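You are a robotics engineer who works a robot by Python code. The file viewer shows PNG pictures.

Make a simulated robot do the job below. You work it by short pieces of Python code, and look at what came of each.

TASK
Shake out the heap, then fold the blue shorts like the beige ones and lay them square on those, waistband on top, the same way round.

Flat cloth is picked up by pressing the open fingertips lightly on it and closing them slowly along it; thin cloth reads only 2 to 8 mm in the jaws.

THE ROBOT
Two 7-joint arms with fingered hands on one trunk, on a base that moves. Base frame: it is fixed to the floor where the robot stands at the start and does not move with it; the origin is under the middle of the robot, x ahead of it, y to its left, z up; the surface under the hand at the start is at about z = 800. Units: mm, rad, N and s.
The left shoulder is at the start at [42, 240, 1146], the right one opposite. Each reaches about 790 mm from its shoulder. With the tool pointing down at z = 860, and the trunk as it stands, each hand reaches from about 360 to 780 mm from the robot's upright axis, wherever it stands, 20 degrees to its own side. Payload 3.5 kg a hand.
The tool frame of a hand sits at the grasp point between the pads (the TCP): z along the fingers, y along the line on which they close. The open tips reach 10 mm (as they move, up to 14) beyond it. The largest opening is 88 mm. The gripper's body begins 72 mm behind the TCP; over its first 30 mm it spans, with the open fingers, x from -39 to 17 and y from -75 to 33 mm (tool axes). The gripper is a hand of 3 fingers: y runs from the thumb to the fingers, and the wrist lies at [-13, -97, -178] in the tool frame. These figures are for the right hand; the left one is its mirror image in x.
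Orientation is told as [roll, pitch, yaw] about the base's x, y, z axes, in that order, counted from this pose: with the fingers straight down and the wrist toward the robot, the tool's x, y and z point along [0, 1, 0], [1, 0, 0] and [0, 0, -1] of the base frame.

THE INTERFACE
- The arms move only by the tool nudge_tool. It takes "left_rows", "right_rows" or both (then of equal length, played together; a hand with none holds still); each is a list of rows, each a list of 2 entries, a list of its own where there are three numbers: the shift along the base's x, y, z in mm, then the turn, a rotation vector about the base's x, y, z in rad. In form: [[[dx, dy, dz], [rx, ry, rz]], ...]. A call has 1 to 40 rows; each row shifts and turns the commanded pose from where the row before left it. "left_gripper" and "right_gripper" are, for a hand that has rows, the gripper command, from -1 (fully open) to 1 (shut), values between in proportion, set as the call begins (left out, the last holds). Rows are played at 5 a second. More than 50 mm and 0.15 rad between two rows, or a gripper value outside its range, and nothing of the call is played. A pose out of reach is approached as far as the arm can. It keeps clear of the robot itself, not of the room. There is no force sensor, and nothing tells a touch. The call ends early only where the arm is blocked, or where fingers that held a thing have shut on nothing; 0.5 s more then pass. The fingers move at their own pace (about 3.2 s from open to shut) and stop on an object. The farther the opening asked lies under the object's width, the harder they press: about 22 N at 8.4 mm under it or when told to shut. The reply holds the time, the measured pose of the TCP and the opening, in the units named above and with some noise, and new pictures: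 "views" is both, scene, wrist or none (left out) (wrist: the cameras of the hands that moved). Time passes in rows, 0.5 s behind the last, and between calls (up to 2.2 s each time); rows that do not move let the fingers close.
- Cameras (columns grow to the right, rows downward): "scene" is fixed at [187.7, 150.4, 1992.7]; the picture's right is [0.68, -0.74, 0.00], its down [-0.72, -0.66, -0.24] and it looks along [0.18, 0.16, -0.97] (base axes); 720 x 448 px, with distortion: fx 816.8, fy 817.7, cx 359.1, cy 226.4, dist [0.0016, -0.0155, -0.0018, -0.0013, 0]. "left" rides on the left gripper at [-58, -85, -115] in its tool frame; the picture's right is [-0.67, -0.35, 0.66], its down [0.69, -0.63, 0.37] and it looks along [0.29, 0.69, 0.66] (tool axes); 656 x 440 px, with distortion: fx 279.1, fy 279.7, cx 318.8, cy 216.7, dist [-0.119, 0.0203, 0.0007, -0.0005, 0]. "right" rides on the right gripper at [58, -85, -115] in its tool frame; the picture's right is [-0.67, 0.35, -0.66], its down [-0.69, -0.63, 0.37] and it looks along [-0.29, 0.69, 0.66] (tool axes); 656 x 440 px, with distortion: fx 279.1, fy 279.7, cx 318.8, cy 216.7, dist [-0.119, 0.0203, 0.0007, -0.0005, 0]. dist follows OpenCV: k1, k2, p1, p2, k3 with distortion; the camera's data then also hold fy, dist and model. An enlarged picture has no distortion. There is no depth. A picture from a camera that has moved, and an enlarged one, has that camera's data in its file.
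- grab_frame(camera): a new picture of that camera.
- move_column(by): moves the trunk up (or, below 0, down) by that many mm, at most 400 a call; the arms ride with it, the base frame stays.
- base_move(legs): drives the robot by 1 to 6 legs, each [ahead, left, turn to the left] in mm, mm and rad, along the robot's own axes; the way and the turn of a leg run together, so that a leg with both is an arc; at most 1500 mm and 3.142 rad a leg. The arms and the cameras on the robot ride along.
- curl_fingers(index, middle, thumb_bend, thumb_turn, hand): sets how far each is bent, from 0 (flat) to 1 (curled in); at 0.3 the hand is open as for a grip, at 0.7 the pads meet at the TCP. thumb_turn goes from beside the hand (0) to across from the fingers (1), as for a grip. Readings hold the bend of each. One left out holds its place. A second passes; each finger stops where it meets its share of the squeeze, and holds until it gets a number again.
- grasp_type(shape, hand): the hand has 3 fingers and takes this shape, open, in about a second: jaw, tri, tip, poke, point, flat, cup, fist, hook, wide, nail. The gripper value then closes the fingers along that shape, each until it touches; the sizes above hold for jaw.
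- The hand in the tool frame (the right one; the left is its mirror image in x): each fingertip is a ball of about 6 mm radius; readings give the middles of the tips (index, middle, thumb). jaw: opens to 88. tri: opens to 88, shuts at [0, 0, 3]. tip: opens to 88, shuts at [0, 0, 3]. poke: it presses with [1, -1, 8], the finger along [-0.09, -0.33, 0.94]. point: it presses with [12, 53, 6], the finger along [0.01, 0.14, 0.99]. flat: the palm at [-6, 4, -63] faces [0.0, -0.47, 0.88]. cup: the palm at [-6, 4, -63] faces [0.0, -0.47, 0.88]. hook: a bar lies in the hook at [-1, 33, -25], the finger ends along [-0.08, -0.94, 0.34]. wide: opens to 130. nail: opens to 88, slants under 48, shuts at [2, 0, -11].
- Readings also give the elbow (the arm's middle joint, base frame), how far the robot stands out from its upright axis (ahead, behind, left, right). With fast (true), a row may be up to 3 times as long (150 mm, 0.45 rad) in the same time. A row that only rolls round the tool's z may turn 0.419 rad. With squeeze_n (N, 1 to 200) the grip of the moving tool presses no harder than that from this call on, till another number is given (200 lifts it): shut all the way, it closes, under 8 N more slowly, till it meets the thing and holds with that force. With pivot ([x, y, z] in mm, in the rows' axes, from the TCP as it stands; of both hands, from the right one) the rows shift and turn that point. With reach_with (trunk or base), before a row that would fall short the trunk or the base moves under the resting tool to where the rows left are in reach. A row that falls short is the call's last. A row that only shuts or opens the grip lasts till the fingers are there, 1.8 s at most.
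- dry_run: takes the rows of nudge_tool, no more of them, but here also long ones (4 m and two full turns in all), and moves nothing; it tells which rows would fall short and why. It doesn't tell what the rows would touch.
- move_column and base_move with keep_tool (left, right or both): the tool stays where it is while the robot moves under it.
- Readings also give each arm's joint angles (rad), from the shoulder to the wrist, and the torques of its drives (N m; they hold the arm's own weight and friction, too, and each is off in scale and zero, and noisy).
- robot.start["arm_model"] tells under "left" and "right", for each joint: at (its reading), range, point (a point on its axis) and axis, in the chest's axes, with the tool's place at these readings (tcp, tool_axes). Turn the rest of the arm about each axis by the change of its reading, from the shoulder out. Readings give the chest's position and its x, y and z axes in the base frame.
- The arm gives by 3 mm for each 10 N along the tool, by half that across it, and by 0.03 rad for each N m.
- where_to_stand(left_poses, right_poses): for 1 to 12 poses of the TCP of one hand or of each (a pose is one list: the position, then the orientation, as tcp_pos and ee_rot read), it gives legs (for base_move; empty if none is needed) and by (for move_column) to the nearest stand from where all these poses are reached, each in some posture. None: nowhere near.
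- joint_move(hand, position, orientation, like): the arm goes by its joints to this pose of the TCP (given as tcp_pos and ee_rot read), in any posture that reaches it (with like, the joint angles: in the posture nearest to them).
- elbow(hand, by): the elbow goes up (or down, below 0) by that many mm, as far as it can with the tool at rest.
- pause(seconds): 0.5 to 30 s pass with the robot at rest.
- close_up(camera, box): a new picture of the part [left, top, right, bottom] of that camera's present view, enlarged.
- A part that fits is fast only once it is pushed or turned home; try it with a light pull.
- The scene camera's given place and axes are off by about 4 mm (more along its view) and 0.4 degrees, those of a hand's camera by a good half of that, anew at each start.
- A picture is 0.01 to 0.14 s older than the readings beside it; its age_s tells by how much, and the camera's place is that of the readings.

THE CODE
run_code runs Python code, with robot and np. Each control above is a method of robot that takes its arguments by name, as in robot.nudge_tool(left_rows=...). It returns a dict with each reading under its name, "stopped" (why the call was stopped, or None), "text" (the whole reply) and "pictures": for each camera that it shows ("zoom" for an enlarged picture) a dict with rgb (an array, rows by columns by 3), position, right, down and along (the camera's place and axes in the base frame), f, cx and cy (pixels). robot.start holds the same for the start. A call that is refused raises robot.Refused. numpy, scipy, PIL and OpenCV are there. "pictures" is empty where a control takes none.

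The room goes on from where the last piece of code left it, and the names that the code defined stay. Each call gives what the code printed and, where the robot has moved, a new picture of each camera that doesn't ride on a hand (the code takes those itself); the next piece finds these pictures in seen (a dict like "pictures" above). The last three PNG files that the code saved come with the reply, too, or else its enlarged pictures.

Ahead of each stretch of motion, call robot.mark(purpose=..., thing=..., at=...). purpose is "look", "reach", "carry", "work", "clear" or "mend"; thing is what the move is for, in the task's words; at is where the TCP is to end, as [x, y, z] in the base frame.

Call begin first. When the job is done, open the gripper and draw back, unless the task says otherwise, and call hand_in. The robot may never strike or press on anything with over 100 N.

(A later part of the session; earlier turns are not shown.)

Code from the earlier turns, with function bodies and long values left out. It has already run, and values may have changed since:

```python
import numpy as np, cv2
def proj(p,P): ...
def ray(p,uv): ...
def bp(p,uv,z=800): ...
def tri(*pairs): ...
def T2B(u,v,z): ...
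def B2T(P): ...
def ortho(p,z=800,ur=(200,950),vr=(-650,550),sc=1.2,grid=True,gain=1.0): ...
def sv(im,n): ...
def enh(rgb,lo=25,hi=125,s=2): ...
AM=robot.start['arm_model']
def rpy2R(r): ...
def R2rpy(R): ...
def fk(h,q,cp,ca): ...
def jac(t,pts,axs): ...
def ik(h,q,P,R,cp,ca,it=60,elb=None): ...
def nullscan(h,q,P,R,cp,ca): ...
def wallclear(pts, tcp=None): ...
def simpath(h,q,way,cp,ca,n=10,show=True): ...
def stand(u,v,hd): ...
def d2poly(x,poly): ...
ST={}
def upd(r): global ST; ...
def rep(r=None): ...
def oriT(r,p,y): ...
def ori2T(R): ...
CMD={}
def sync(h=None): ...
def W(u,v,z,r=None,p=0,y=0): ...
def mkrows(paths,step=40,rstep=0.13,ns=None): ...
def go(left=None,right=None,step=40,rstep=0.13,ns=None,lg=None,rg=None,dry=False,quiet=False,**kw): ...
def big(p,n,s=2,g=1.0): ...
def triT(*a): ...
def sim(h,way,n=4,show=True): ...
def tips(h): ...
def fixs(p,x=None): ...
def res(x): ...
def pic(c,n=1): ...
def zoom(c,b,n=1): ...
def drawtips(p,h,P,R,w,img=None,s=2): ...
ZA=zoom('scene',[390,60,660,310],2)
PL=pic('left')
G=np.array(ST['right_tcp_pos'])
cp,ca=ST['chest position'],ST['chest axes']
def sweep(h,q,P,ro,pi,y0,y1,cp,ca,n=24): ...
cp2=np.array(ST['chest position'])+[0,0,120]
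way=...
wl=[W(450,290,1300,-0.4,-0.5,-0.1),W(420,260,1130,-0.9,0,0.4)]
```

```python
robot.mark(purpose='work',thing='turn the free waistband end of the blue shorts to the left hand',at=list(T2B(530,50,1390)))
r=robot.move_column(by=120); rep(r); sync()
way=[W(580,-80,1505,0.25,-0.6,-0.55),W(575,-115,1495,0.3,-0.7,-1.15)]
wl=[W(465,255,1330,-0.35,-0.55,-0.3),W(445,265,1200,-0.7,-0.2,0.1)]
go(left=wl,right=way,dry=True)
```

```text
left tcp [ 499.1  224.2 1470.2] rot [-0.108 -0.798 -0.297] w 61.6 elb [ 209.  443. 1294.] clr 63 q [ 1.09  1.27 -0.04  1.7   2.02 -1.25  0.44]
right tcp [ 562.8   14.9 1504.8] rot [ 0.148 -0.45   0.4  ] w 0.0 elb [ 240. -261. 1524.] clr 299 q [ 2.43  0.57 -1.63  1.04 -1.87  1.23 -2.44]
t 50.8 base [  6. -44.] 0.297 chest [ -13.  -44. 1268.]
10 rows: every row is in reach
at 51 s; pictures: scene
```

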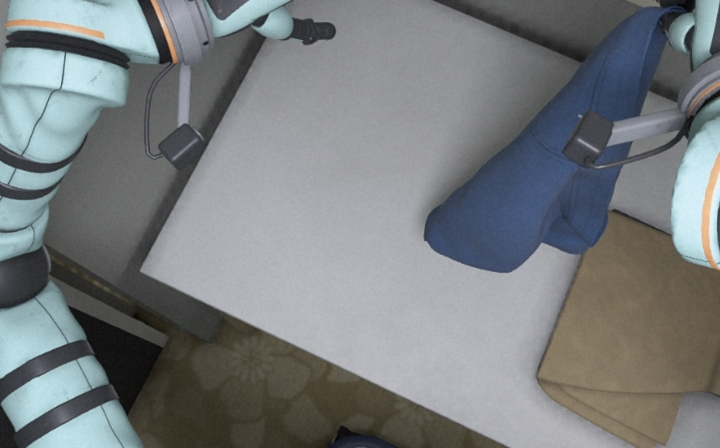

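```python
print(ST['chest axes'],ST['trunk travel left (down, up)'])
cp,ca=ST['chest position'],ST['chest axes']
sim('left',wl,4)
last=None
for k,q,pts in nullscan('left',ST['left_joint angles'],*CMD['left'],cp,ca)[::3]:
    if last is not None and np.allclose(last,q,atol=1e-2): continue
    last=q; print('  ',k,np.round(q,2),np.round(B2T(pts[3])),round(wallclear(pts)))
sim('right',way,3)
ZA=zoom('scene',[410,100,640,290],1); sv(enh(ZA['rgb'],10,130),'a.png')
```

```text
[[0.9567, 0.2889, -0.0371], [-0.2891, 0.9573, -0.0016], [0.035, 0.0123, 0.9993]] [-344.0, 111.0]
   [ 489.  230. 1437.] elb [ 187.  457. 1279.] clr 56 e 0.0 [ 0.94  1.32  0.01  1.78  2.01 -1.21  0.5 ]
   [ 481.  239. 1401.] elb [ 165.  467. 1267.] clr 53 e 0.0 [ 0.79  1.36  0.07  1.85  2.01 -1.18  0.56]
   [ 473.  247. 1366.] elb [ 144.  475. 1256.] clr 57 e 0.0 [ 0.64  1.38  0.14  1.91  2.   -1.16  0.6 ]
   [ 465.  255. 1330.] elb [ 124.  481. 1244.] clr 61 e 0.0 [ 0.5   1.38  0.2   1.96  1.98 -1.14  0.64]
   [ 460.  257. 1298.] elb [ 108.  484. 1234.] clr 66 e 0.0 [ 0.37  1.38  0.23  2.01  1.93 -1.1   0.76]
   [ 455.  260. 1265.] elb [  93.  486. 1224.] clr 69 e 0.0 [ 0.26  1.37  0.25  2.06  1.87 -1.07  0.87]
   [ 450.  262. 1232.] elb [  80.  487. 1214.] clr 73 e 0.0 [ 0.17  1.35  0.25  2.08  1.82 -1.04  0.98]
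   [ 445.  265. 1200.] elb [  68.  487. 1204.] clr 76 e 0.0 [ 0.1   1.33  0.24  2.1   1.77 -1.02  1.08]
   -40 [ 2.61  1.69 -2.19  1.72  2.86 -0.52 -0.42] [  95.  445. 1442.] 88
   -25 [ 2.51  1.71 -2.07  1.72  2.8  -0.54 -0.36] [  98.  448. 1435.] 86
   -22 [ 2.3   1.73 -1.81  1.73  2.69 -0.57 -0.26] [ 104.  452. 1424.] 82
   -19 [ 2.08  1.73 -1.56  1.73  2.61 -0.6  -0.17] [ 110.  456. 1413.] 78
   -16 [ 1.86  1.72 -1.3   1.73  2.53 -0.64 -0.1 ] [ 116.  459. 1403.] 75
   -13 [ 1.65  1.7  -1.03  1.72  2.46 -0.68 -0.02] [ 123.  461. 1391.] 71
   -10 [ 1.44  1.66 -0.77  1.71  2.37 -0.74  0.07] [ 133.  463. 1376.] 67
   -7 [ 1.27  1.59 -0.52  1.7   2.27 -0.84  0.17] [ 148.  464. 1356.] 60
   -4 [ 1.14  1.48 -0.29  1.7   2.16 -0.98  0.28] [ 169.  460. 1330.] 56
   -1 [ 1.09  1.32 -0.09  1.69  2.05 -1.17  0.39] [ 199.  449. 1301.] 59
   3 [ 1.09  1.08  0.13  1.69  1.94 -1.48  0.52] [ 244.  417. 1266.] 82
   6 [ 1.14  0.9   0.27  1.69  1.89 -1.74  0.59] [ 276.  381. 1248.] 112
   9 [ 1.21  0.73  0.42  1.7   1.85 -2.    0.66] [ 304.  339. 1241.] 139
   12 [ 1.29  0.56  0.56  1.7   1.84 -2.26  0.73] [ 326.  294. 1245.] 139
   15 [ 1.39  0.43  0.7   1.71  1.86 -2.54  0.82] [ 340.  251. 1257.] 139
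   18 [ 1.48  0.32  0.82  1.71  1.93 -2.81  0.94] [ 346.  217. 1274.] 139
   21 [ 1.49  0.31  0.84  1.72  1.95 -2.86  0.97] [ 347.  212. 1276.] 139
   [ 567.  -19. 1507.] elb [ 229. -265. 1535.] clr 296 e 0.0 [ 2.49  0.59 -1.74  1.12 -2.    1.3  -2.23]
   [ 573.  -49. 1506.] elb [ 220. -261. 1542.] clr 301 e 0.0 [ 2.54  0.58 -1.85  1.16 -2.1   1.41 -2.08]
   [ 580.  -80. 1505.] elb [ 215. -250. 1544.] clr 312 e 0.0 [ 2.57  0.55 -1.95  1.15 -2.17  1.53 -1.97]
   [ 578.  -92. 1502.] elb [ 212. -220. 1541.] clr 334 e 0.0 [ 2.59  0.45 -2.06  1.07 -2.2   1.68 -1.96]
   [ 577. -103. 1498.] elb [ 215. -188. 1529.] clr 349 e 0.0 [ 2.59  0.33 -2.16  0.94 -2.21  1.84 -1.99]
   [ 575. -115. 1495.] elb [ 225. -156. 1505.] clr 356 e 0.0 [ 2.55  0.19 -2.3   0.76 -2.21  2.   -2.08]
at 53 s; pictures: a.png
```

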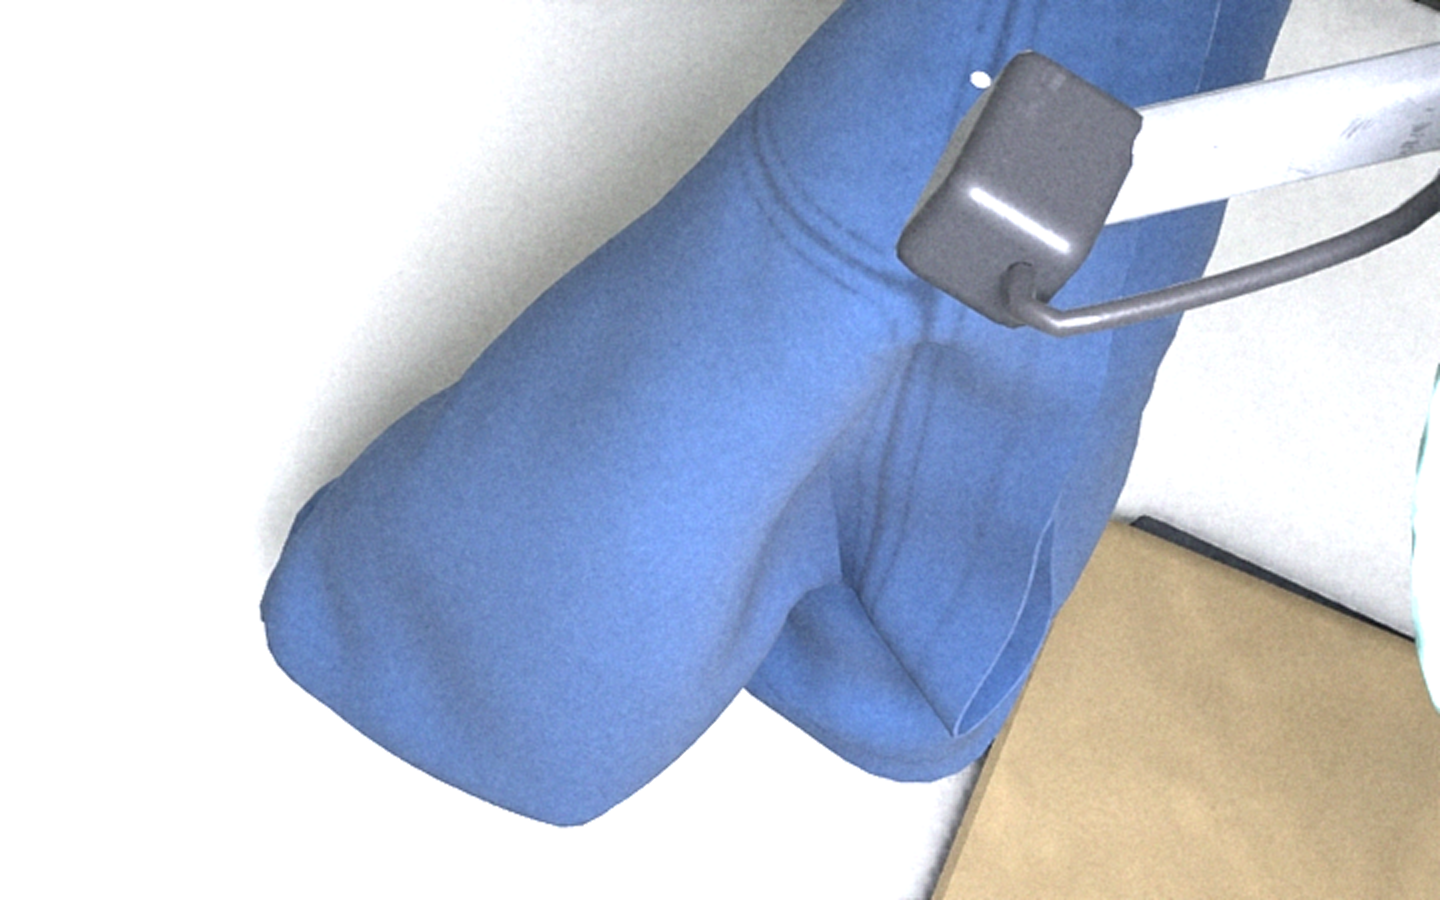

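```python
r=robot.elbow(hand='left',by=-48); rep(r)
q,mc=sim('left',wl,3)
if mc>80:
    go(left=wl,right=way,step=35,rstep=0.12)
    big(pic('left'),'a.png',g=1.5)
```

```text
left tcp [ 498.4  224.3 1471.3] rot [-0.11  -0.799 -0.297] w 61.6 elb [ 283.  371. 1248.] clr 120 q [ 1.16  0.86  0.31  1.71  1.88 -1.81  0.62]
right tcp [ 561.9   14.8 1506.1] rot [ 0.148 -0.452  0.4  ] w 0.0 elb [ 239. -260. 1526.] clr 298 q [ 2.44  0.57 -1.63  1.04 -1.87  1.23 -2.44]
t 56.7 base [  6. -44.] 0.297 chest [ -13.  -45. 1269.]
   [ 485.  233. 1426.] elb [ 263.  388. 1216.] clr 106 e 0.0 [ 1.    0.88  0.34  1.82  1.9  -1.82  0.73]
   [ 475.  244. 1378.] elb [ 239.  402. 1185.] clr 94 e 0.0 [ 0.85  0.89  0.38  1.91  1.92 -1.82  0.81]
   [ 465.  255. 1330.] elb [ 213.  410. 1157.] clr 86 e 0.0 [ 0.7   0.89  0.42  1.98  1.92 -1.83  0.87]
   [ 458.  258. 1287.] elb [ 188.  412. 1129.] clr 85 e 0.0 [ 0.57  0.86  0.44  2.05  1.88 -1.81  1.  ]
   [ 452.  262. 1243.] elb [ 163.  410. 1103.] clr 90 e 0.0 [ 0.45  0.82  0.44  2.09  1.83 -1.79  1.12]
   [ 445.  265. 1200.] elb [ 137.  405. 1080.] clr 99 e 0.0 [ 0.34  0.77  0.44  2.12  1.78 -1.77  1.22]
left tcp [ 444.8  265.6 1200.6] rot [-0.695 -0.204  0.394] w 61.6 elb [ 137.  407. 1082.] clr 99 q [ 0.34  0.78  0.44  2.13  1.78 -1.78  1.23]
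right tcp [ 575.3 -114.4 1495.7] rot [ 0.3   -0.703 -0.855] w 0.0 elb [ 221. -159. 1510.] clr 356 q [ 2.56  0.21 -2.29  0.78 -2.22  2.   -2.07]
t 60.0 base [  6. -44.] 0.297 chest [ -13.  -44. 1268.]
["left joints allow a turn about the tool's z of: [1.571, -1.396]", "right joints allow a turn about the tool's z of: [0.0, -1.396]"]
at 60 s; pictures: scene, a.png
```

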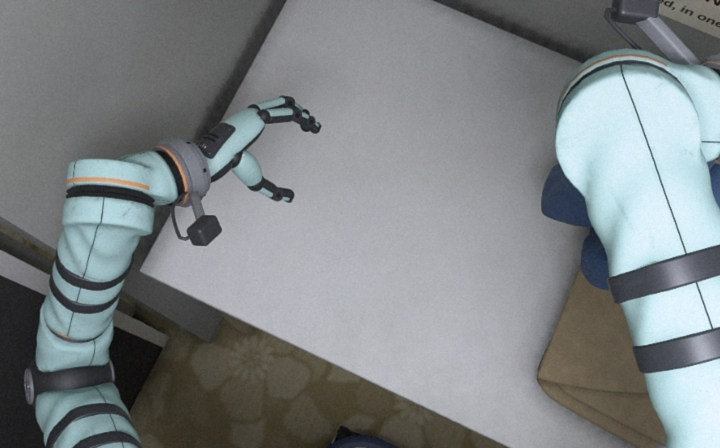

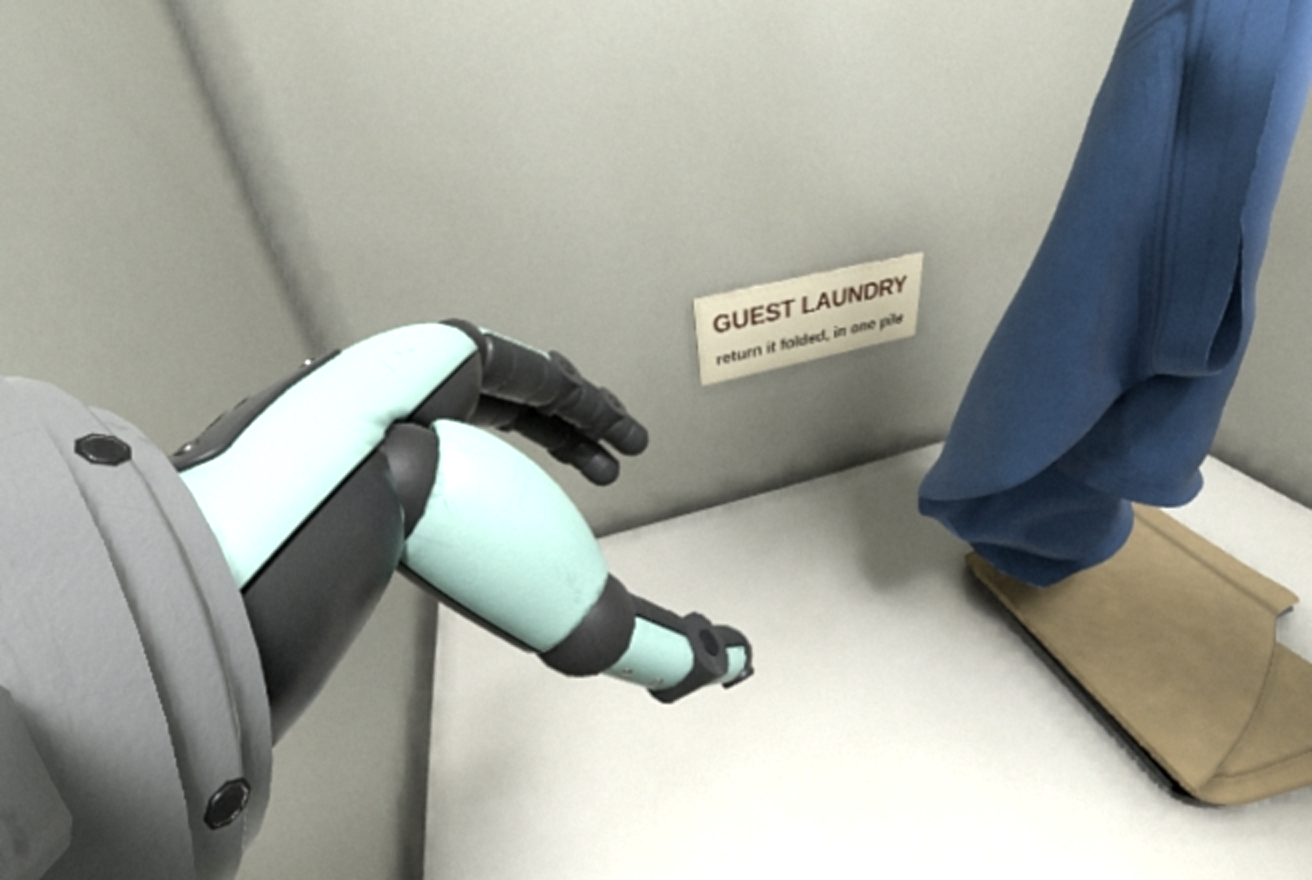

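```python
PLa=pic('left')
way=[W(580,-100,1400,0.3,-0.7,-1.2),W(565,-20,1365,0.3,-0.7,-1.1),W(555,80,1365,0.35,-0.75,-0.95)]
q,mc=sim('right',way,2)
r=go(right=way,dry=True)
```

```text
[ 576. -108. 1449.] elb [ 230. -154. 1500.] clr 356 e 0.0 [ 2.53  0.18 -2.29  0.88 -2.23  2.03 -1.94]
   [ 580. -100. 1400.] elb [ 240. -146. 1484.] clr 357 e 0.0 [ 2.48  0.14 -2.3   0.92 -2.24  2.05 -1.84]
   [ 572.  -60. 1382.] elb [ 238. -124. 1470.] clr 362 e 0.0 [ 2.46  0.06 -2.27  0.88 -2.24  2.06 -1.83]
   [ 565.  -20. 1365.] elb [ 234. -102. 1450.] clr 369 e 0.0 [ 2.45 -0.04 -2.24  0.8  -2.23  2.07 -1.84]
   [ 560.   30. 1365.] elb [ 227.  -75. 1424.] clr 349 e 0.0 [ 2.42 -0.16 -2.22  0.62 -2.25  2.03 -1.89]
   [ 555.   80. 1365.] elb [ 218.  -40. 1357.] clr 314 e 0.014 [ 2.39 -0.28 -2.18  0.45 -2.29  2.   -1.94]
9 rows: right hand would fall short: row 4, 5, 6, 7, 8, 9 (row 4: the arm would meet the robot's body; short by 10.0 mm and 0.017 rad; no clear posture reaches the last pose from here; it does with the base 0.0 mm ahead and 100.0 to the left and the trunk moved by -150.0; it does with the tool turned by [0.349, 0.157, 0.349] rad about the base axes; with reach_with the robot looks for a place from which the rows are in reach)
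at 63 s; pictures: scene
```

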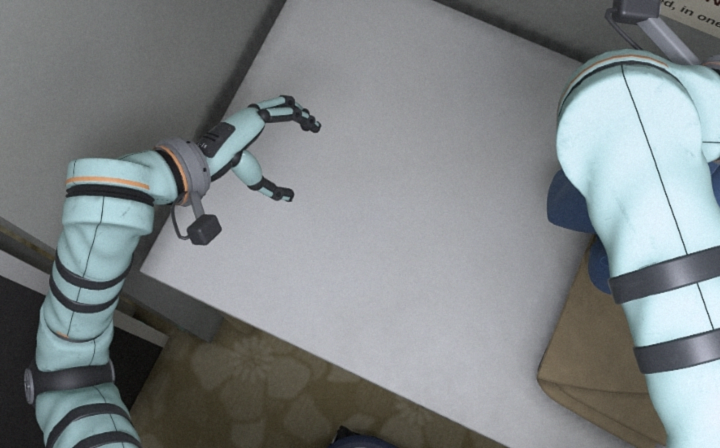

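```python
for ys in [(-1.1,-0.9,-0.65),(-1.05,-0.8,-0.5)]:
    way=[W(575,-100,1400,0.35,-0.8,ys[0]),W(560,-20,1365,0.4,-0.85,ys[1]),W(555,80,1365,0.45,-0.9,ys[2])]
    q,mc=sim('right',way,1)
    r=go(right=way,dry=True)
```

```text
[ 575. -100. 1400.] elb [ 228. -166. 1509.] clr 353 e 0.0 [ 2.54  0.23 -2.26  1.2  -2.33  1.94 -1.63]
   [ 560.  -20. 1365.] elb [ 223. -142. 1499.] clr 359 e 0.0 [ 2.54  0.15 -2.17  1.31 -2.42  1.86 -1.44]
   [ 555.   80. 1365.] elb [ 222. -116. 1480.] clr 366 e 0.0 [ 2.51  0.05 -2.06  1.21 -2.52  1.69 -1.37]
9 rows: right hand would fall short: row 8, 9 (row 8: the arm would meet the robot's body; short by 32.0 mm and 0.087 rad; another posture of the arm reaches the last pose; with reach_with the robot looks for a place from which the rows are in reach)
   [ 575. -100. 1400.] elb [ 226. -175. 1515.] clr 351 e 0.0 [ 2.55  0.27 -2.24  1.27 -2.34  1.9  -1.59]
   [ 560.  -20. 1365.] elb [ 223. -161. 1511.] clr 354 e 0.0 [ 2.55  0.23 -2.14  1.42 -2.47  1.78 -1.36]
   [ 555.   80. 1365.] elb [ 228. -145. 1496.] clr 357 e 0.0 [ 2.51  0.16 -2.03  1.37 -2.62  1.57 -1.25]
9 rows: every row is in reach
at 65 s; pictures: scene
```

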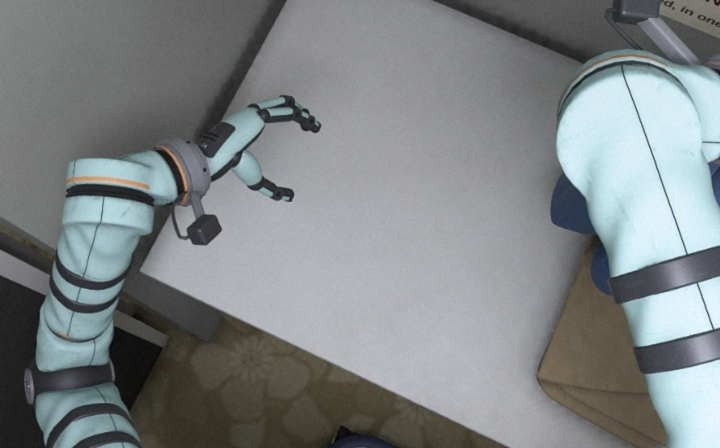

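```python
for ye,ve in [(-0.7,55),(-0.6,55),(-0.5,60),(-0.4,60)]:
    way=[W(580,-105,1395,0.28,-0.75,-1.05),W(568,-30,1350,0.25,-0.8,(ye-1.05)/2),W(560,ve,1350,0.22,-0.85,ye)]
    r=go(right=way,dry=True)
    if 'every row' in r['text']: break
q,mc=sim('right',way,1)
if 'every row' in r['text']:
    go(right=way,step=25)
    PL=pic('left'); big(PL,'a.png',g=1.5)
```

```text
9 rows: right hand would fall short: row 7, 8, 9 (row 7: the arm would meet the robot's body; short by 26.0 mm and 0.052 rad; another posture of the arm reaches the last pose; with reach_with the robot looks for a place from which the rows are in reach)
9 rows: right hand would fall short: row 8, 9 (row 8: the arm would meet the robot's body; short by 28.0 mm and 0.07 rad; another posture of the arm reaches the last pose; with reach_with the robot looks for a place from which the rows are in reach)
9 rows: right hand would fall short: row 9 (row 9: the arm would meet the robot's body; short by 20.0 mm and 0.052 rad; another posture of the arm reaches the last pose; with reach_with the robot looks for a place from which the rows are in reach)
9 rows: every row is in reach
   [ 580. -105. 1395.] elb [ 233. -172. 1507.] clr 350 e 0.0 [ 2.52  0.25 -2.24  1.17 -2.3   1.92 -1.69]
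   [ 568.  -30. 1350.] elb [ 232. -164. 1503.] clr 352 e 0.0 [ 2.51  0.23 -2.14  1.37 -2.41  1.76 -1.48]
   [ 560.   60. 1350.] elb [ 232. -146. 1493.] clr 356 e 0.0 [ 2.49  0.17 -2.04  1.34 -2.51  1.58 -1.44]
left tcp [ 445.3  265.5 1200.5] rot [-0.695 -0.204  0.394] w 61.6 elb [ 137.  407. 1082.] clr 98 q [ 0.34  0.78  0.44  2.13  1.78 -1.78  1.24]
right tcp [ 559.3   60.  1349.9] rot [ 0.218 -0.852 -0.101] w 0.0 elb [ 245. -162. 1487.] clr 349 q [ 2.43  0.21 -1.93  1.36 -2.65  1.69 -1.52]
t 69.4 base [  6. -44.] 0.297 chest [ -13.  -44. 1268.]
["right joints allow a turn about the tool's z of: [0.0, -1.396]"]
at 70 s; pictures: scene, a.png
```

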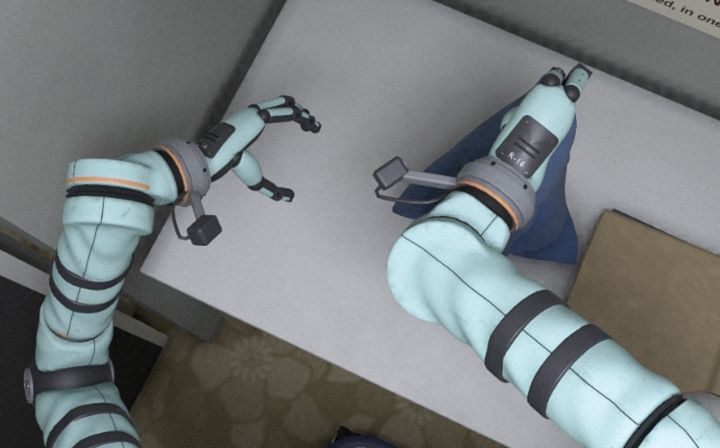

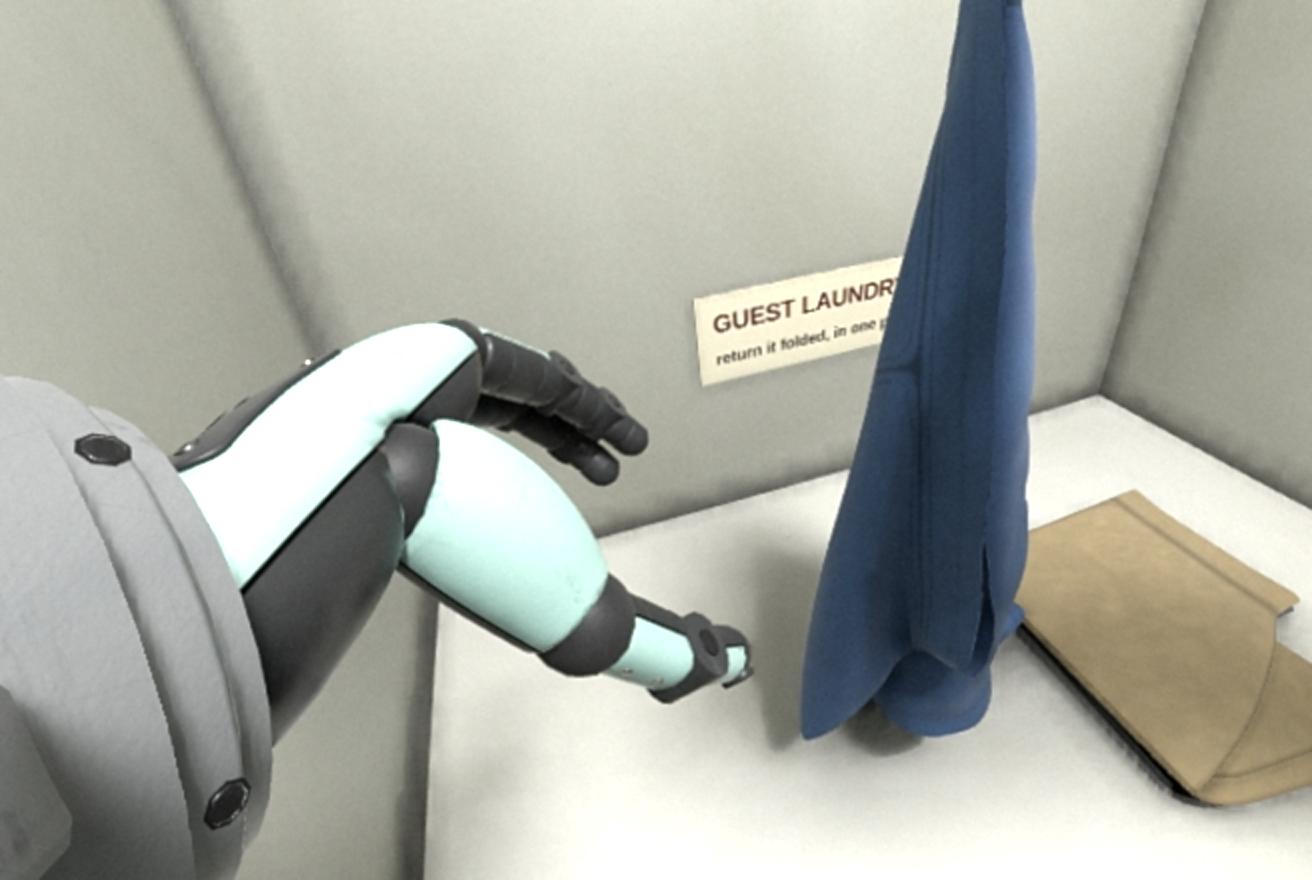

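```python
PL=pic('left'); ZL=zoom('left',[400,240,540,380],3); sv(enh(ZL['rgb'],0,90),'a.png')
G=np.array(ST['right_tcp_pos']); print(np.round(B2T(PL['position'])))
for nm,uv in [('tip',(962/2,670/2)),('seam',(915/2,648/2)),('hip',(808/2,738/2))]:
    d=ray(PL,uv)
    print(nm,[(np.round(B2T(PL['position']+d*t)).tolist(),round(np.linalg.norm(PL['position']+d*t-G))) for t in (360,390,420,450)])
ZA=zoom('scene',[380,130,600,290],1); sv(enh(ZA['rgb'],10,130),'b.png')
big(pic('right'),'c.png',g=1.5)
```

```text
[ 334.  284. 1307.]
tip [([468.0, 111.0, 1021.0], 346), ([479.0, 97.0, 997.0], 364), ([490.0, 82.0, 973.0], 384), ([501.0, 68.0, 949.0], 405)]
seam [([489.0, 127.0, 1022.0], 342), ([502.0, 114.0, 998.0], 360), ([515.0, 101.0, 975.0], 380), ([527.0, 88.0, 951.0], 401)]
hip [([478.0, 198.0, 988.0], 395), ([490.0, 190.0, 962.0], 415), ([502.0, 183.0, 935.0], 436), ([514.0, 176.0, 909.0], 458)]
at 72 s; pictures: a.png, b.png, c.png
```

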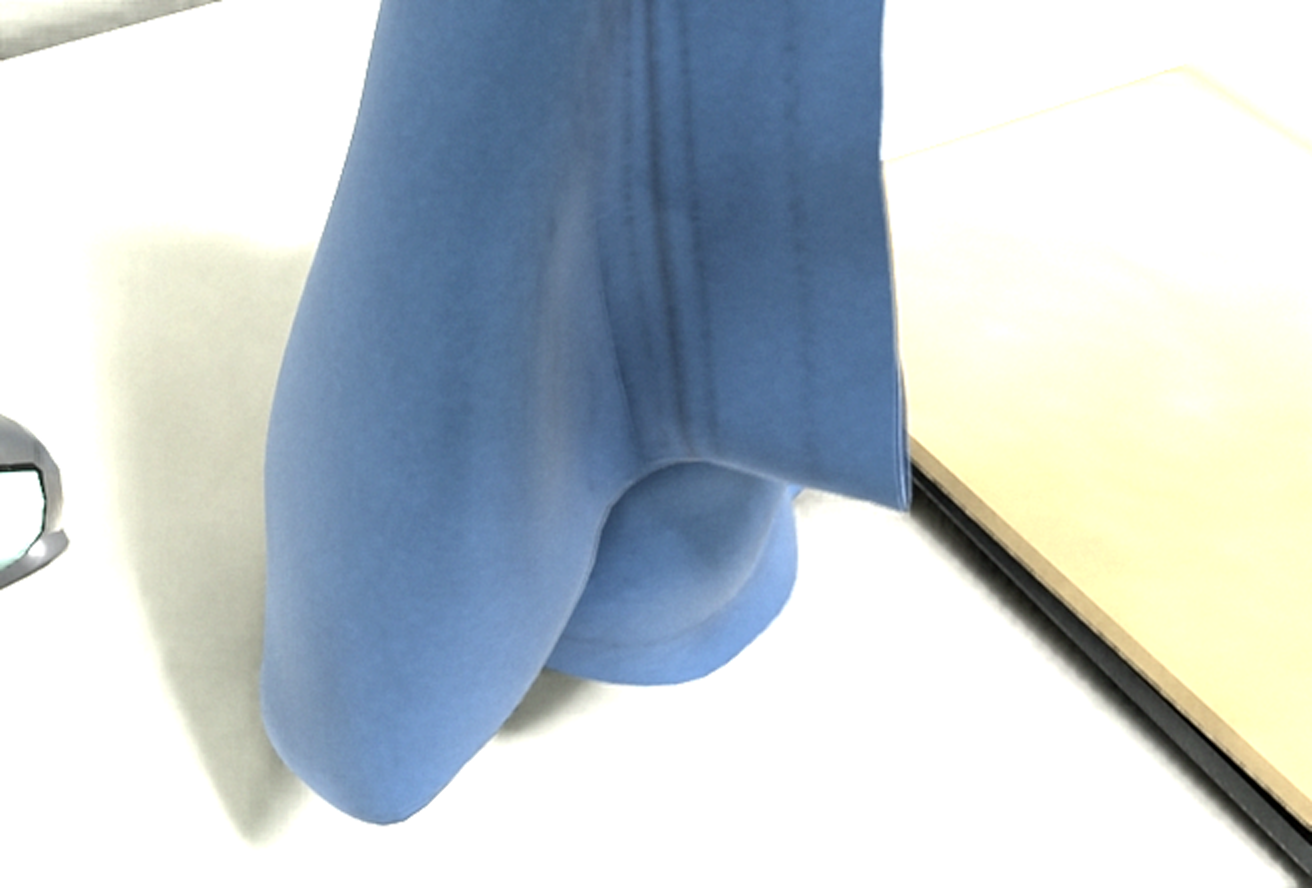

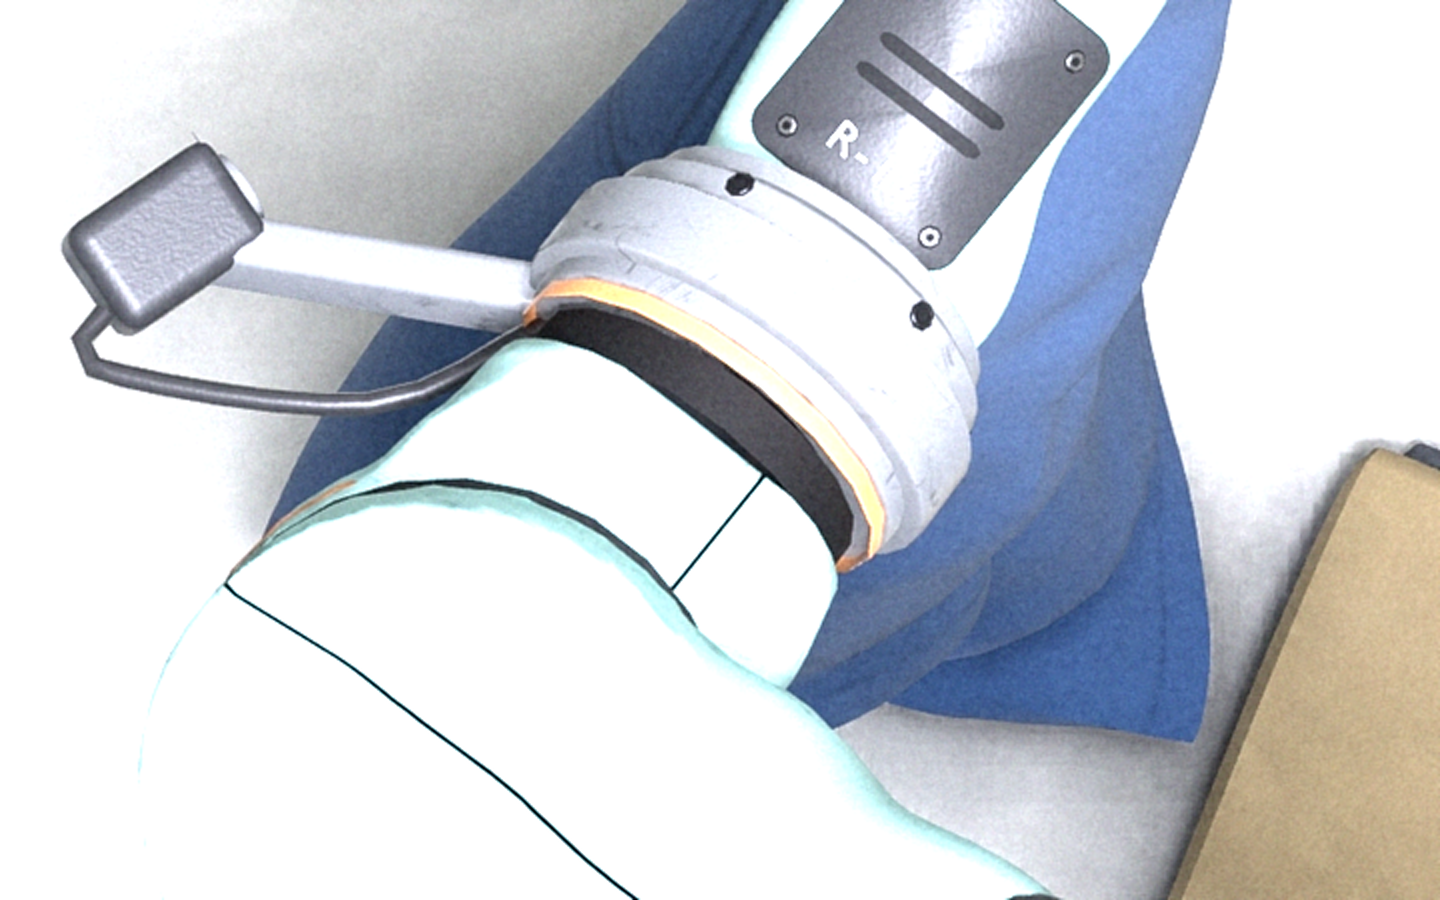

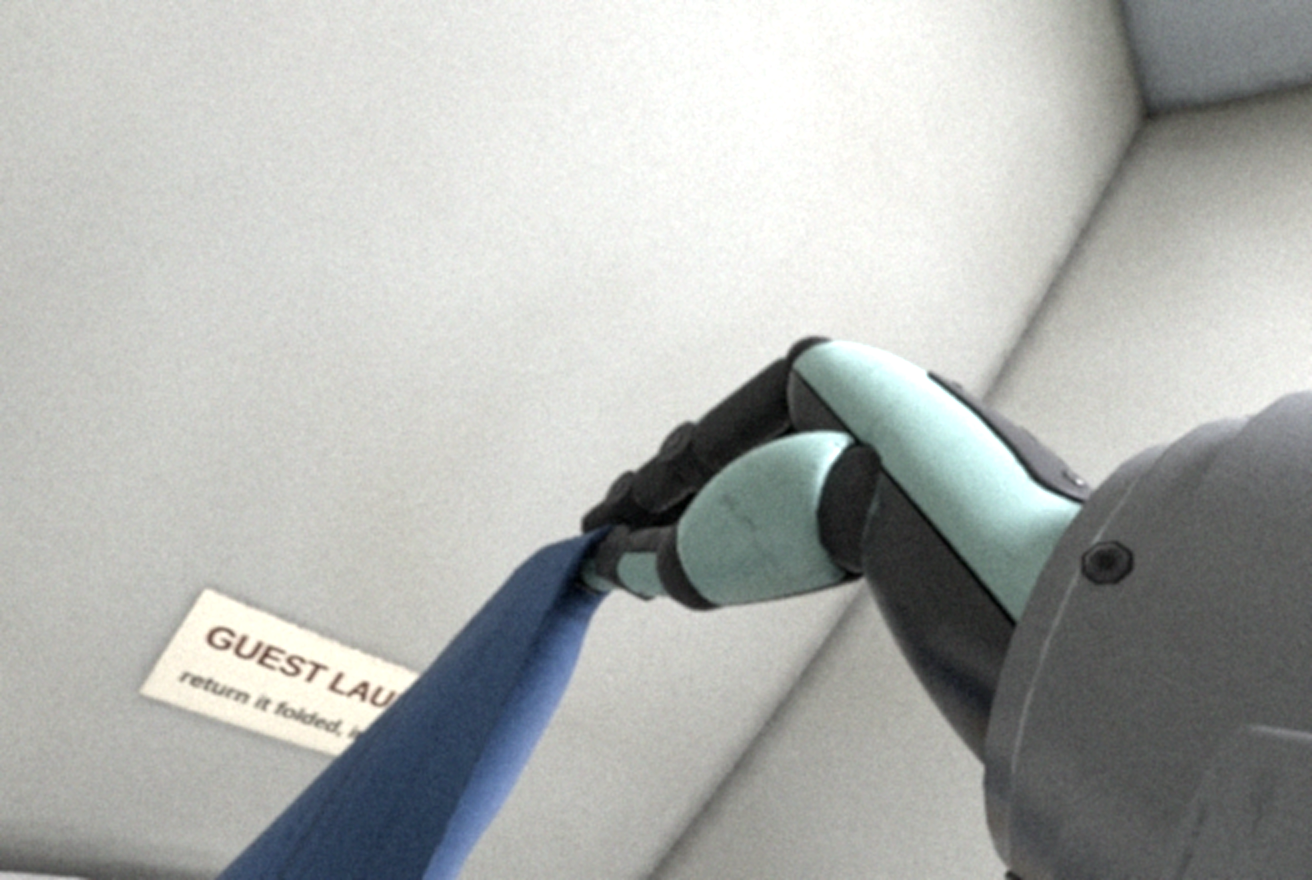

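```python
ZLa=ZL; PLb=PL
Rg=oriT(0.75,0,-0.85); Pg=T2B(487,116,1020)
print(np.round(B2T(Rg[:,0]),2),np.round(B2T(Rg[:,1]),2),np.round(B2T(Rg[:,2]),2))
wl=[W(420,180,1150,0.0,-0.1,-0.45),(Pg-85*Rg[:,2],Rg),(Pg,Rg)]
q,mc=sim('left',wl,3)
r=go(left=wl,dry=True)
PRx=pic('right'); d=ray(PRx,(1145/2,112/2)); dt=B2T(d); o=B2T(PRx['position']); print('niche top corner',o+dt*(900-o[0])/dt[0])
```

```text
[0.55 0.48 0.68] [ 0.66 -0.75  0.  ] [ 0.51  0.45 -0.73]
   [ 435.  236. 1185.] elb [ 149.  413. 1095.] clr 104 e 0.0 [ 0.39  0.83  0.31  2.19  1.78 -1.85  1.16]
   [ 428.  208. 1168.] elb [ 166.  415. 1111.] clr 111 e 0.0 [ 0.46  0.87  0.15  2.24  1.76 -1.92  1.11]
   [ 420.  180. 1150.] elb [ 190.  412. 1129.] clr 108 e 0.0 [ 0.57  0.9  -0.06  2.29  1.73 -2.02  1.1 ]
   [ 428.  146. 1127.] elb [ 212.  384. 1115.] clr 121 e 0.0 [ 0.63  0.81 -0.27  2.35  1.49 -2.09  1.02]
   [ 436.  112. 1105.] elb [ 228.  352. 1099.] clr 148 e 0.0 [ 0.67  0.7  -0.49  2.36  1.21 -2.13  0.89]
   [ 443.   78. 1082.] elb [ 239.  325. 1088.] clr 174 e 0.0 [ 0.71  0.61 -0.72  2.32  0.91 -2.1   0.73]
   [ 458.   91. 1061.] elb [ 229.  342. 1091.] clr 158 e 0.0 [ 0.68  0.67 -0.74  2.27  0.82 -1.93  0.66]
   [ 472.  103. 1041.] elb [ 220.  356. 1093.] clr 147 e 0.0 [ 0.65  0.72 -0.76  2.21  0.74 -1.77  0.59]
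   [ 487.  116. 1020.] elb [ 213.  365. 1095.] clr 139 e 0.0 [ 0.63  0.76 -0.78  2.14  0.68 -1.63  0.54]
17 rows: every row is in reach
niche top corner [ 900.         -568.88228268 2363.85781231]
at 72 s; pictures: scene
```

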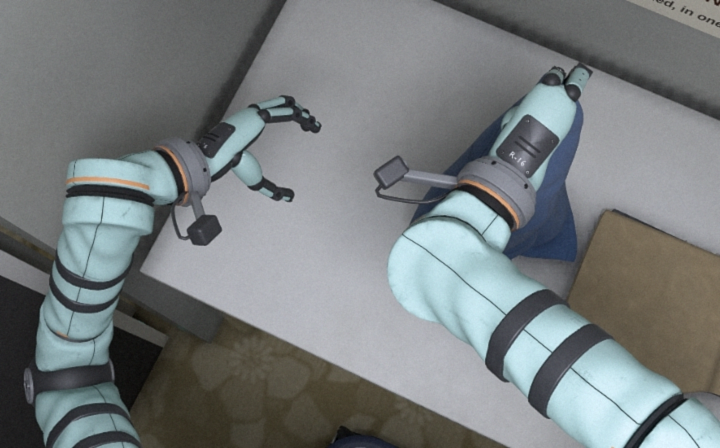

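```python
robot.mark(purpose='reach',thing='other waistband end of the blue shorts',at=list(Pg))
wl=[W(405,175,1150,0.0,-0.1,-0.45),(Pg-100*Rg[:,2],Rg)]
go(left=wl,step=40,rstep=0.14,lg=-0.25)
PL=pic('left'); big(PL,'a.png',g=1.6)
```

```text
left tcp [ 435.5   70.6 1094.6] rot [ 0.754  0.005 -0.553] w 55.1 elb [ 253.  321. 1104.] clr 178 q [ 0.78  0.62 -0.76  2.36  1.01 -2.21  0.86]
right tcp [ 559.5   59.1 1350.7] rot [ 0.222 -0.852 -0.103] w 0.0 elb [ 246. -161. 1487.] clr 347 q [ 2.43  0.21 -1.93  1.36 -2.65  1.69 -1.52]
t 74.9 base [  6. -44.] 0.297 chest [ -13.  -46. 1269.]
["left joints allow a turn about the tool's z of: [2.793, -1.92]"]
at 75 s; pictures: scene, a.png
```

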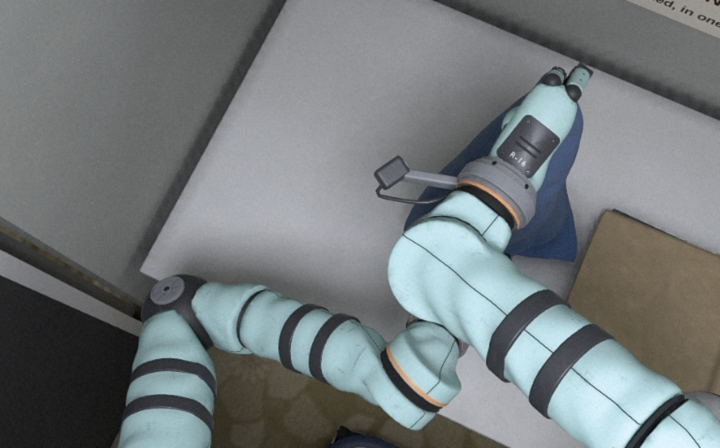

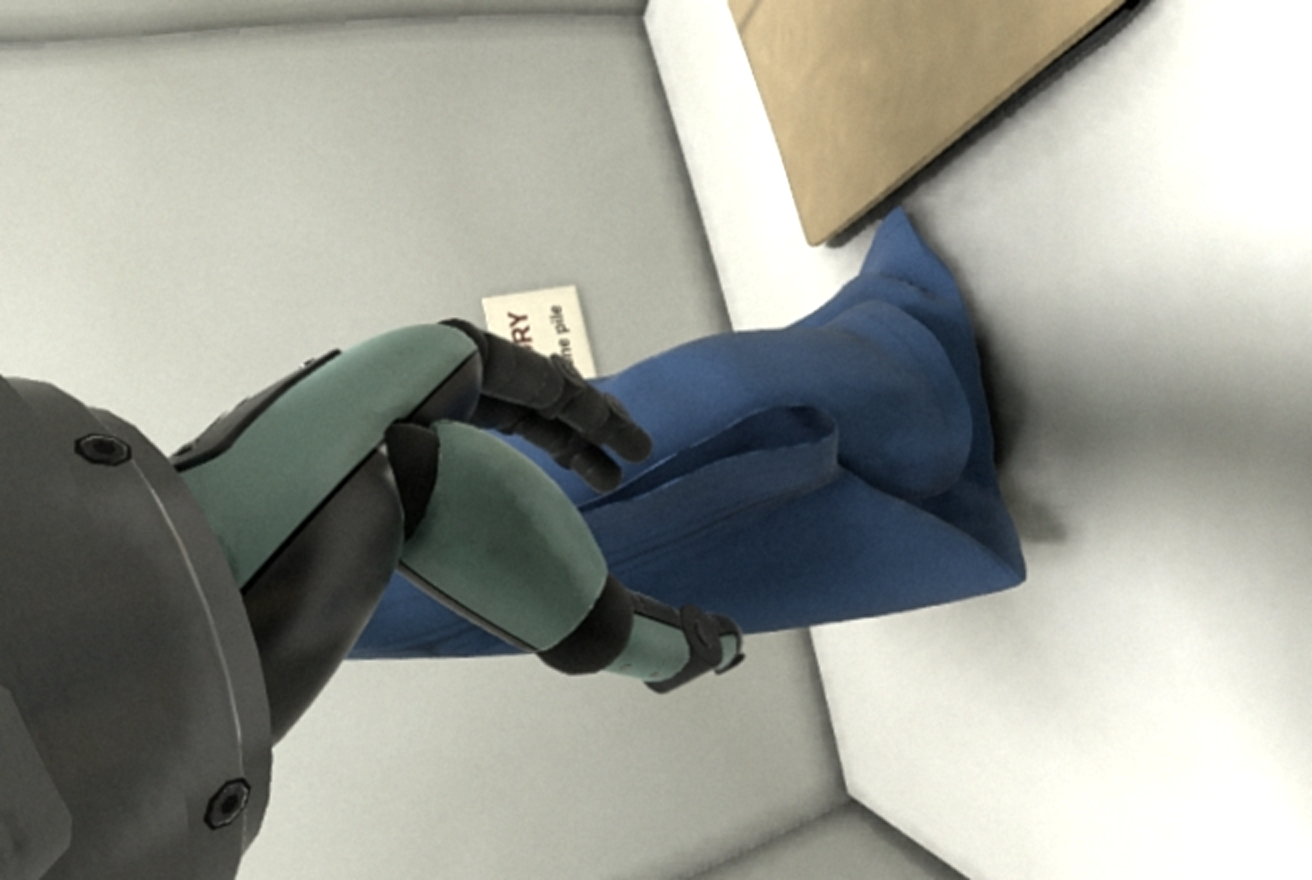

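```python
ims=[]
for i in range(6):
    ZL=zoom('left',[330,170,480,300],1); ims.append(enh(ZL['rgb'],0,80,1))
sv(np.vstack([np.hstack(ims[0:2]),np.hstack(ims[2:4]),np.hstack(ims[4:6])]),'a.png')
sv(enh(ZL['rgb'],0,80,2),'b.png')
```

```text
at 77 s; pictures: a.png, b.png
```

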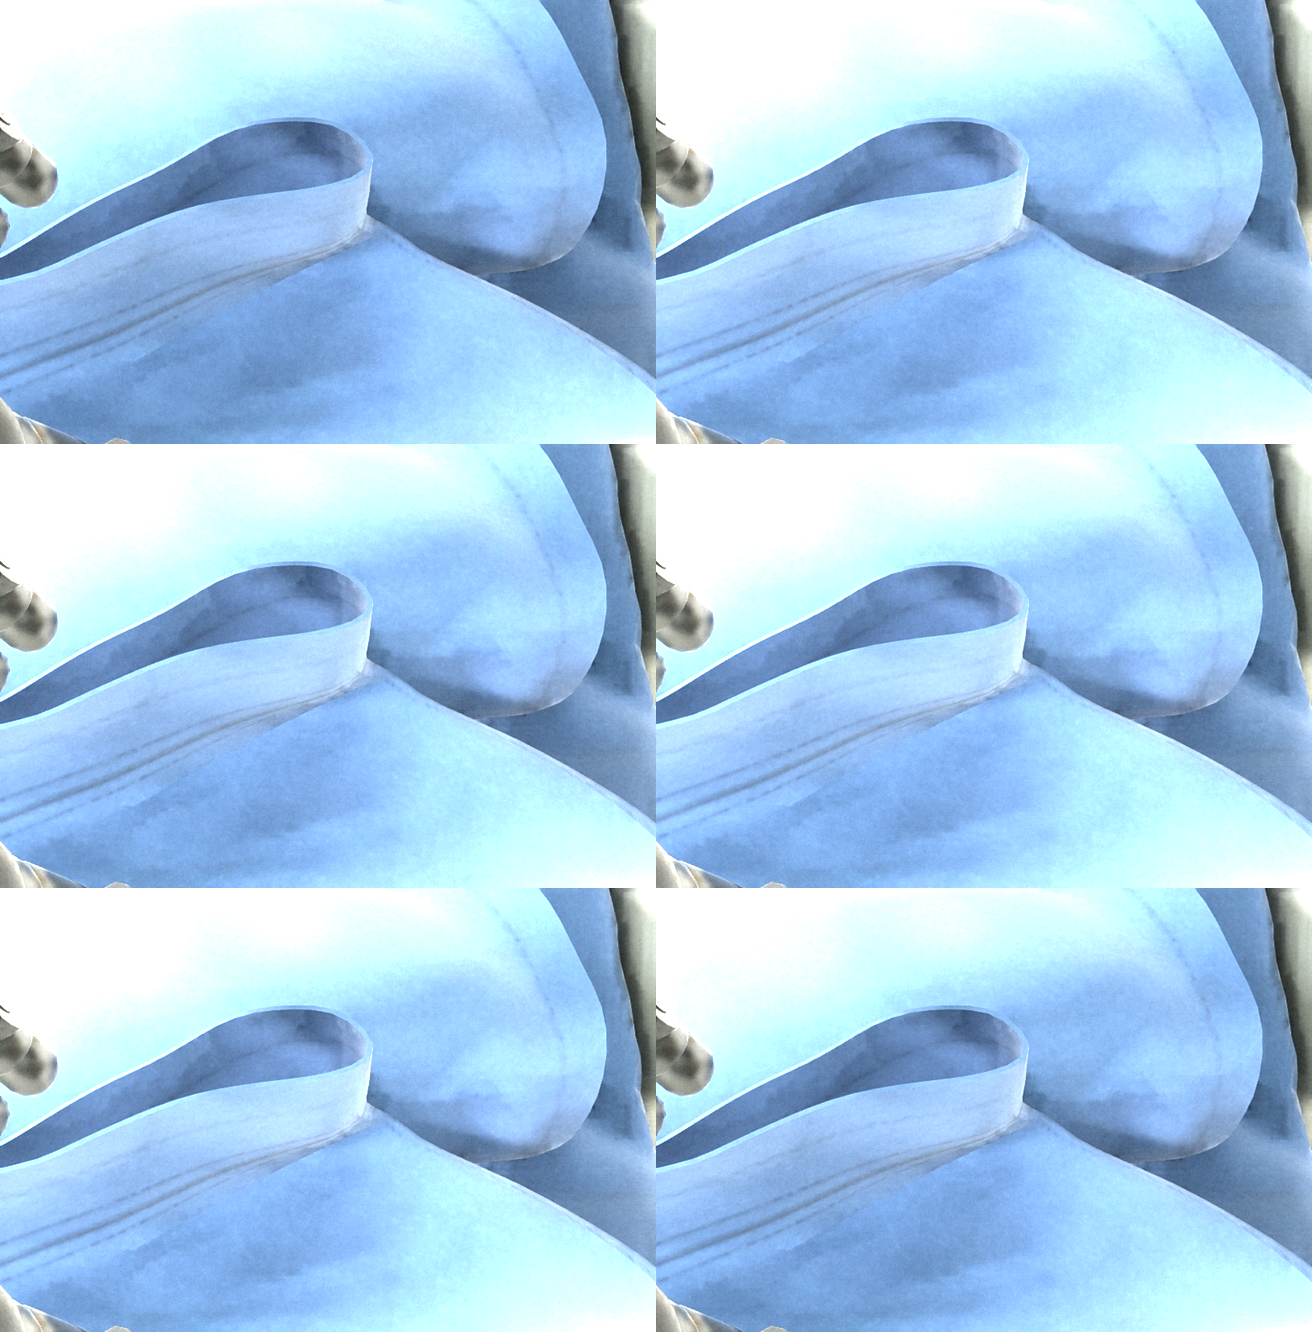

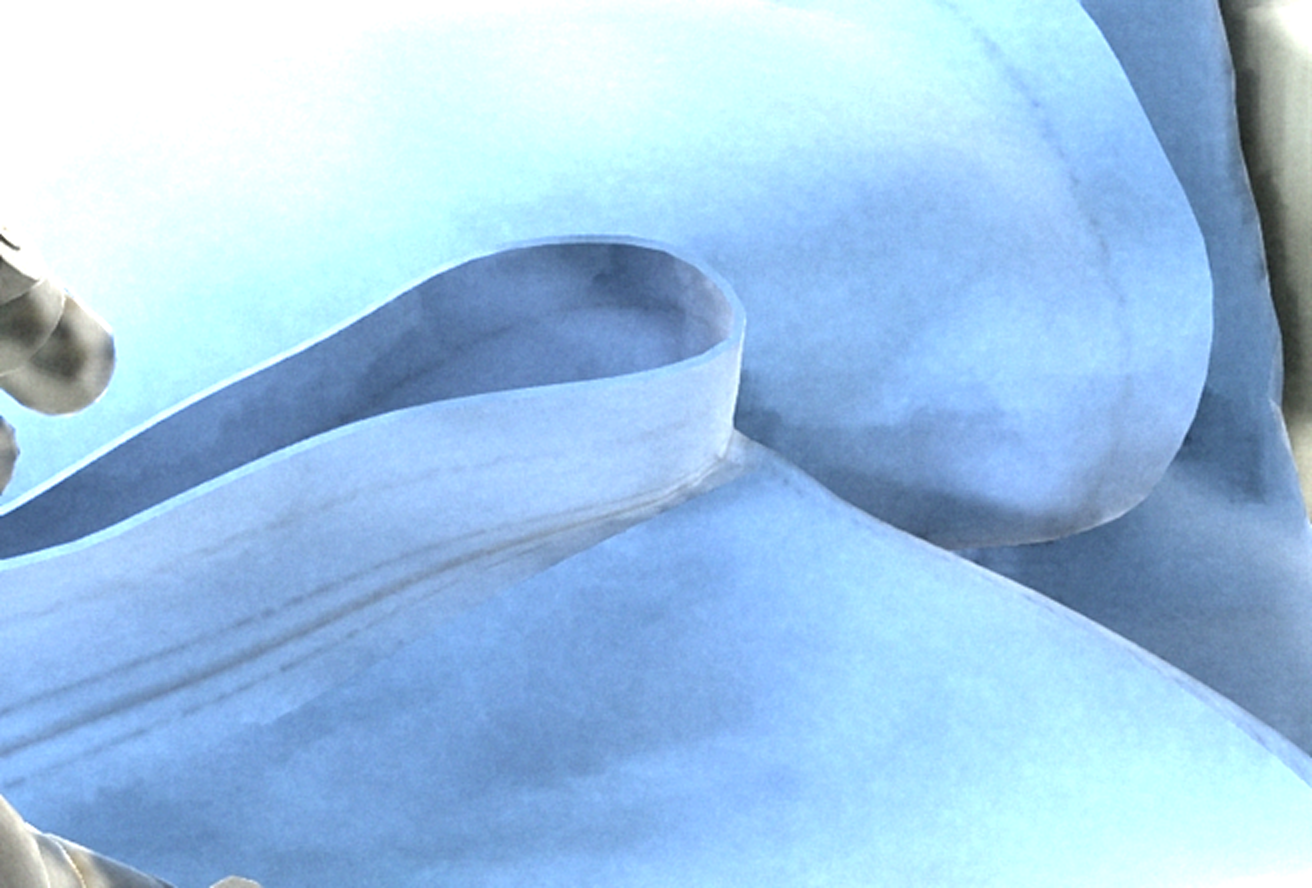

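```python
tp,e=tri((ZLa,(905/2,508/2)),(ZL,(742/2,330/2))); sm,e2=tri((ZLa,(690/2,458/2)),(ZL,(732/2,445/2)))
G=np.array(ST['right_tcp_pos'])
print(np.round(B2T(tp),1),e,np.round(B2T(sm),1),e2,np.linalg.norm(tp-sm),np.linalg.norm(tp-G),np.linalg.norm(sm-G))
print(np.round(B2T(ZL['position'])))
d=ray(ZL,(742/2,330/2)); print([(np.round(B2T(ZL['position']+d*t)).tolist(),round(np.linalg.norm(ZL['position']+d*t-G))) for t in (200,215,230,245,260)])
```

```text
[ 471.6   57.7 1004.2] [1.5, 1.5] [504.8  73.4 985.2] [0.8, 0.8] 41.3105079784308 357.4972835155245 369.8170122340618
[ 289.   57. 1139.]
[([449.0, 58.0, 1020.0], 349), ([461.0, 58.0, 1011.0], 354), ([473.0, 59.0, 1002.0], 360), ([485.0, 59.0, 993.0], 366), ([497.0, 59.0, 984.0], 372)]
at 77 s; pictures: none, as the robot has not moved
```

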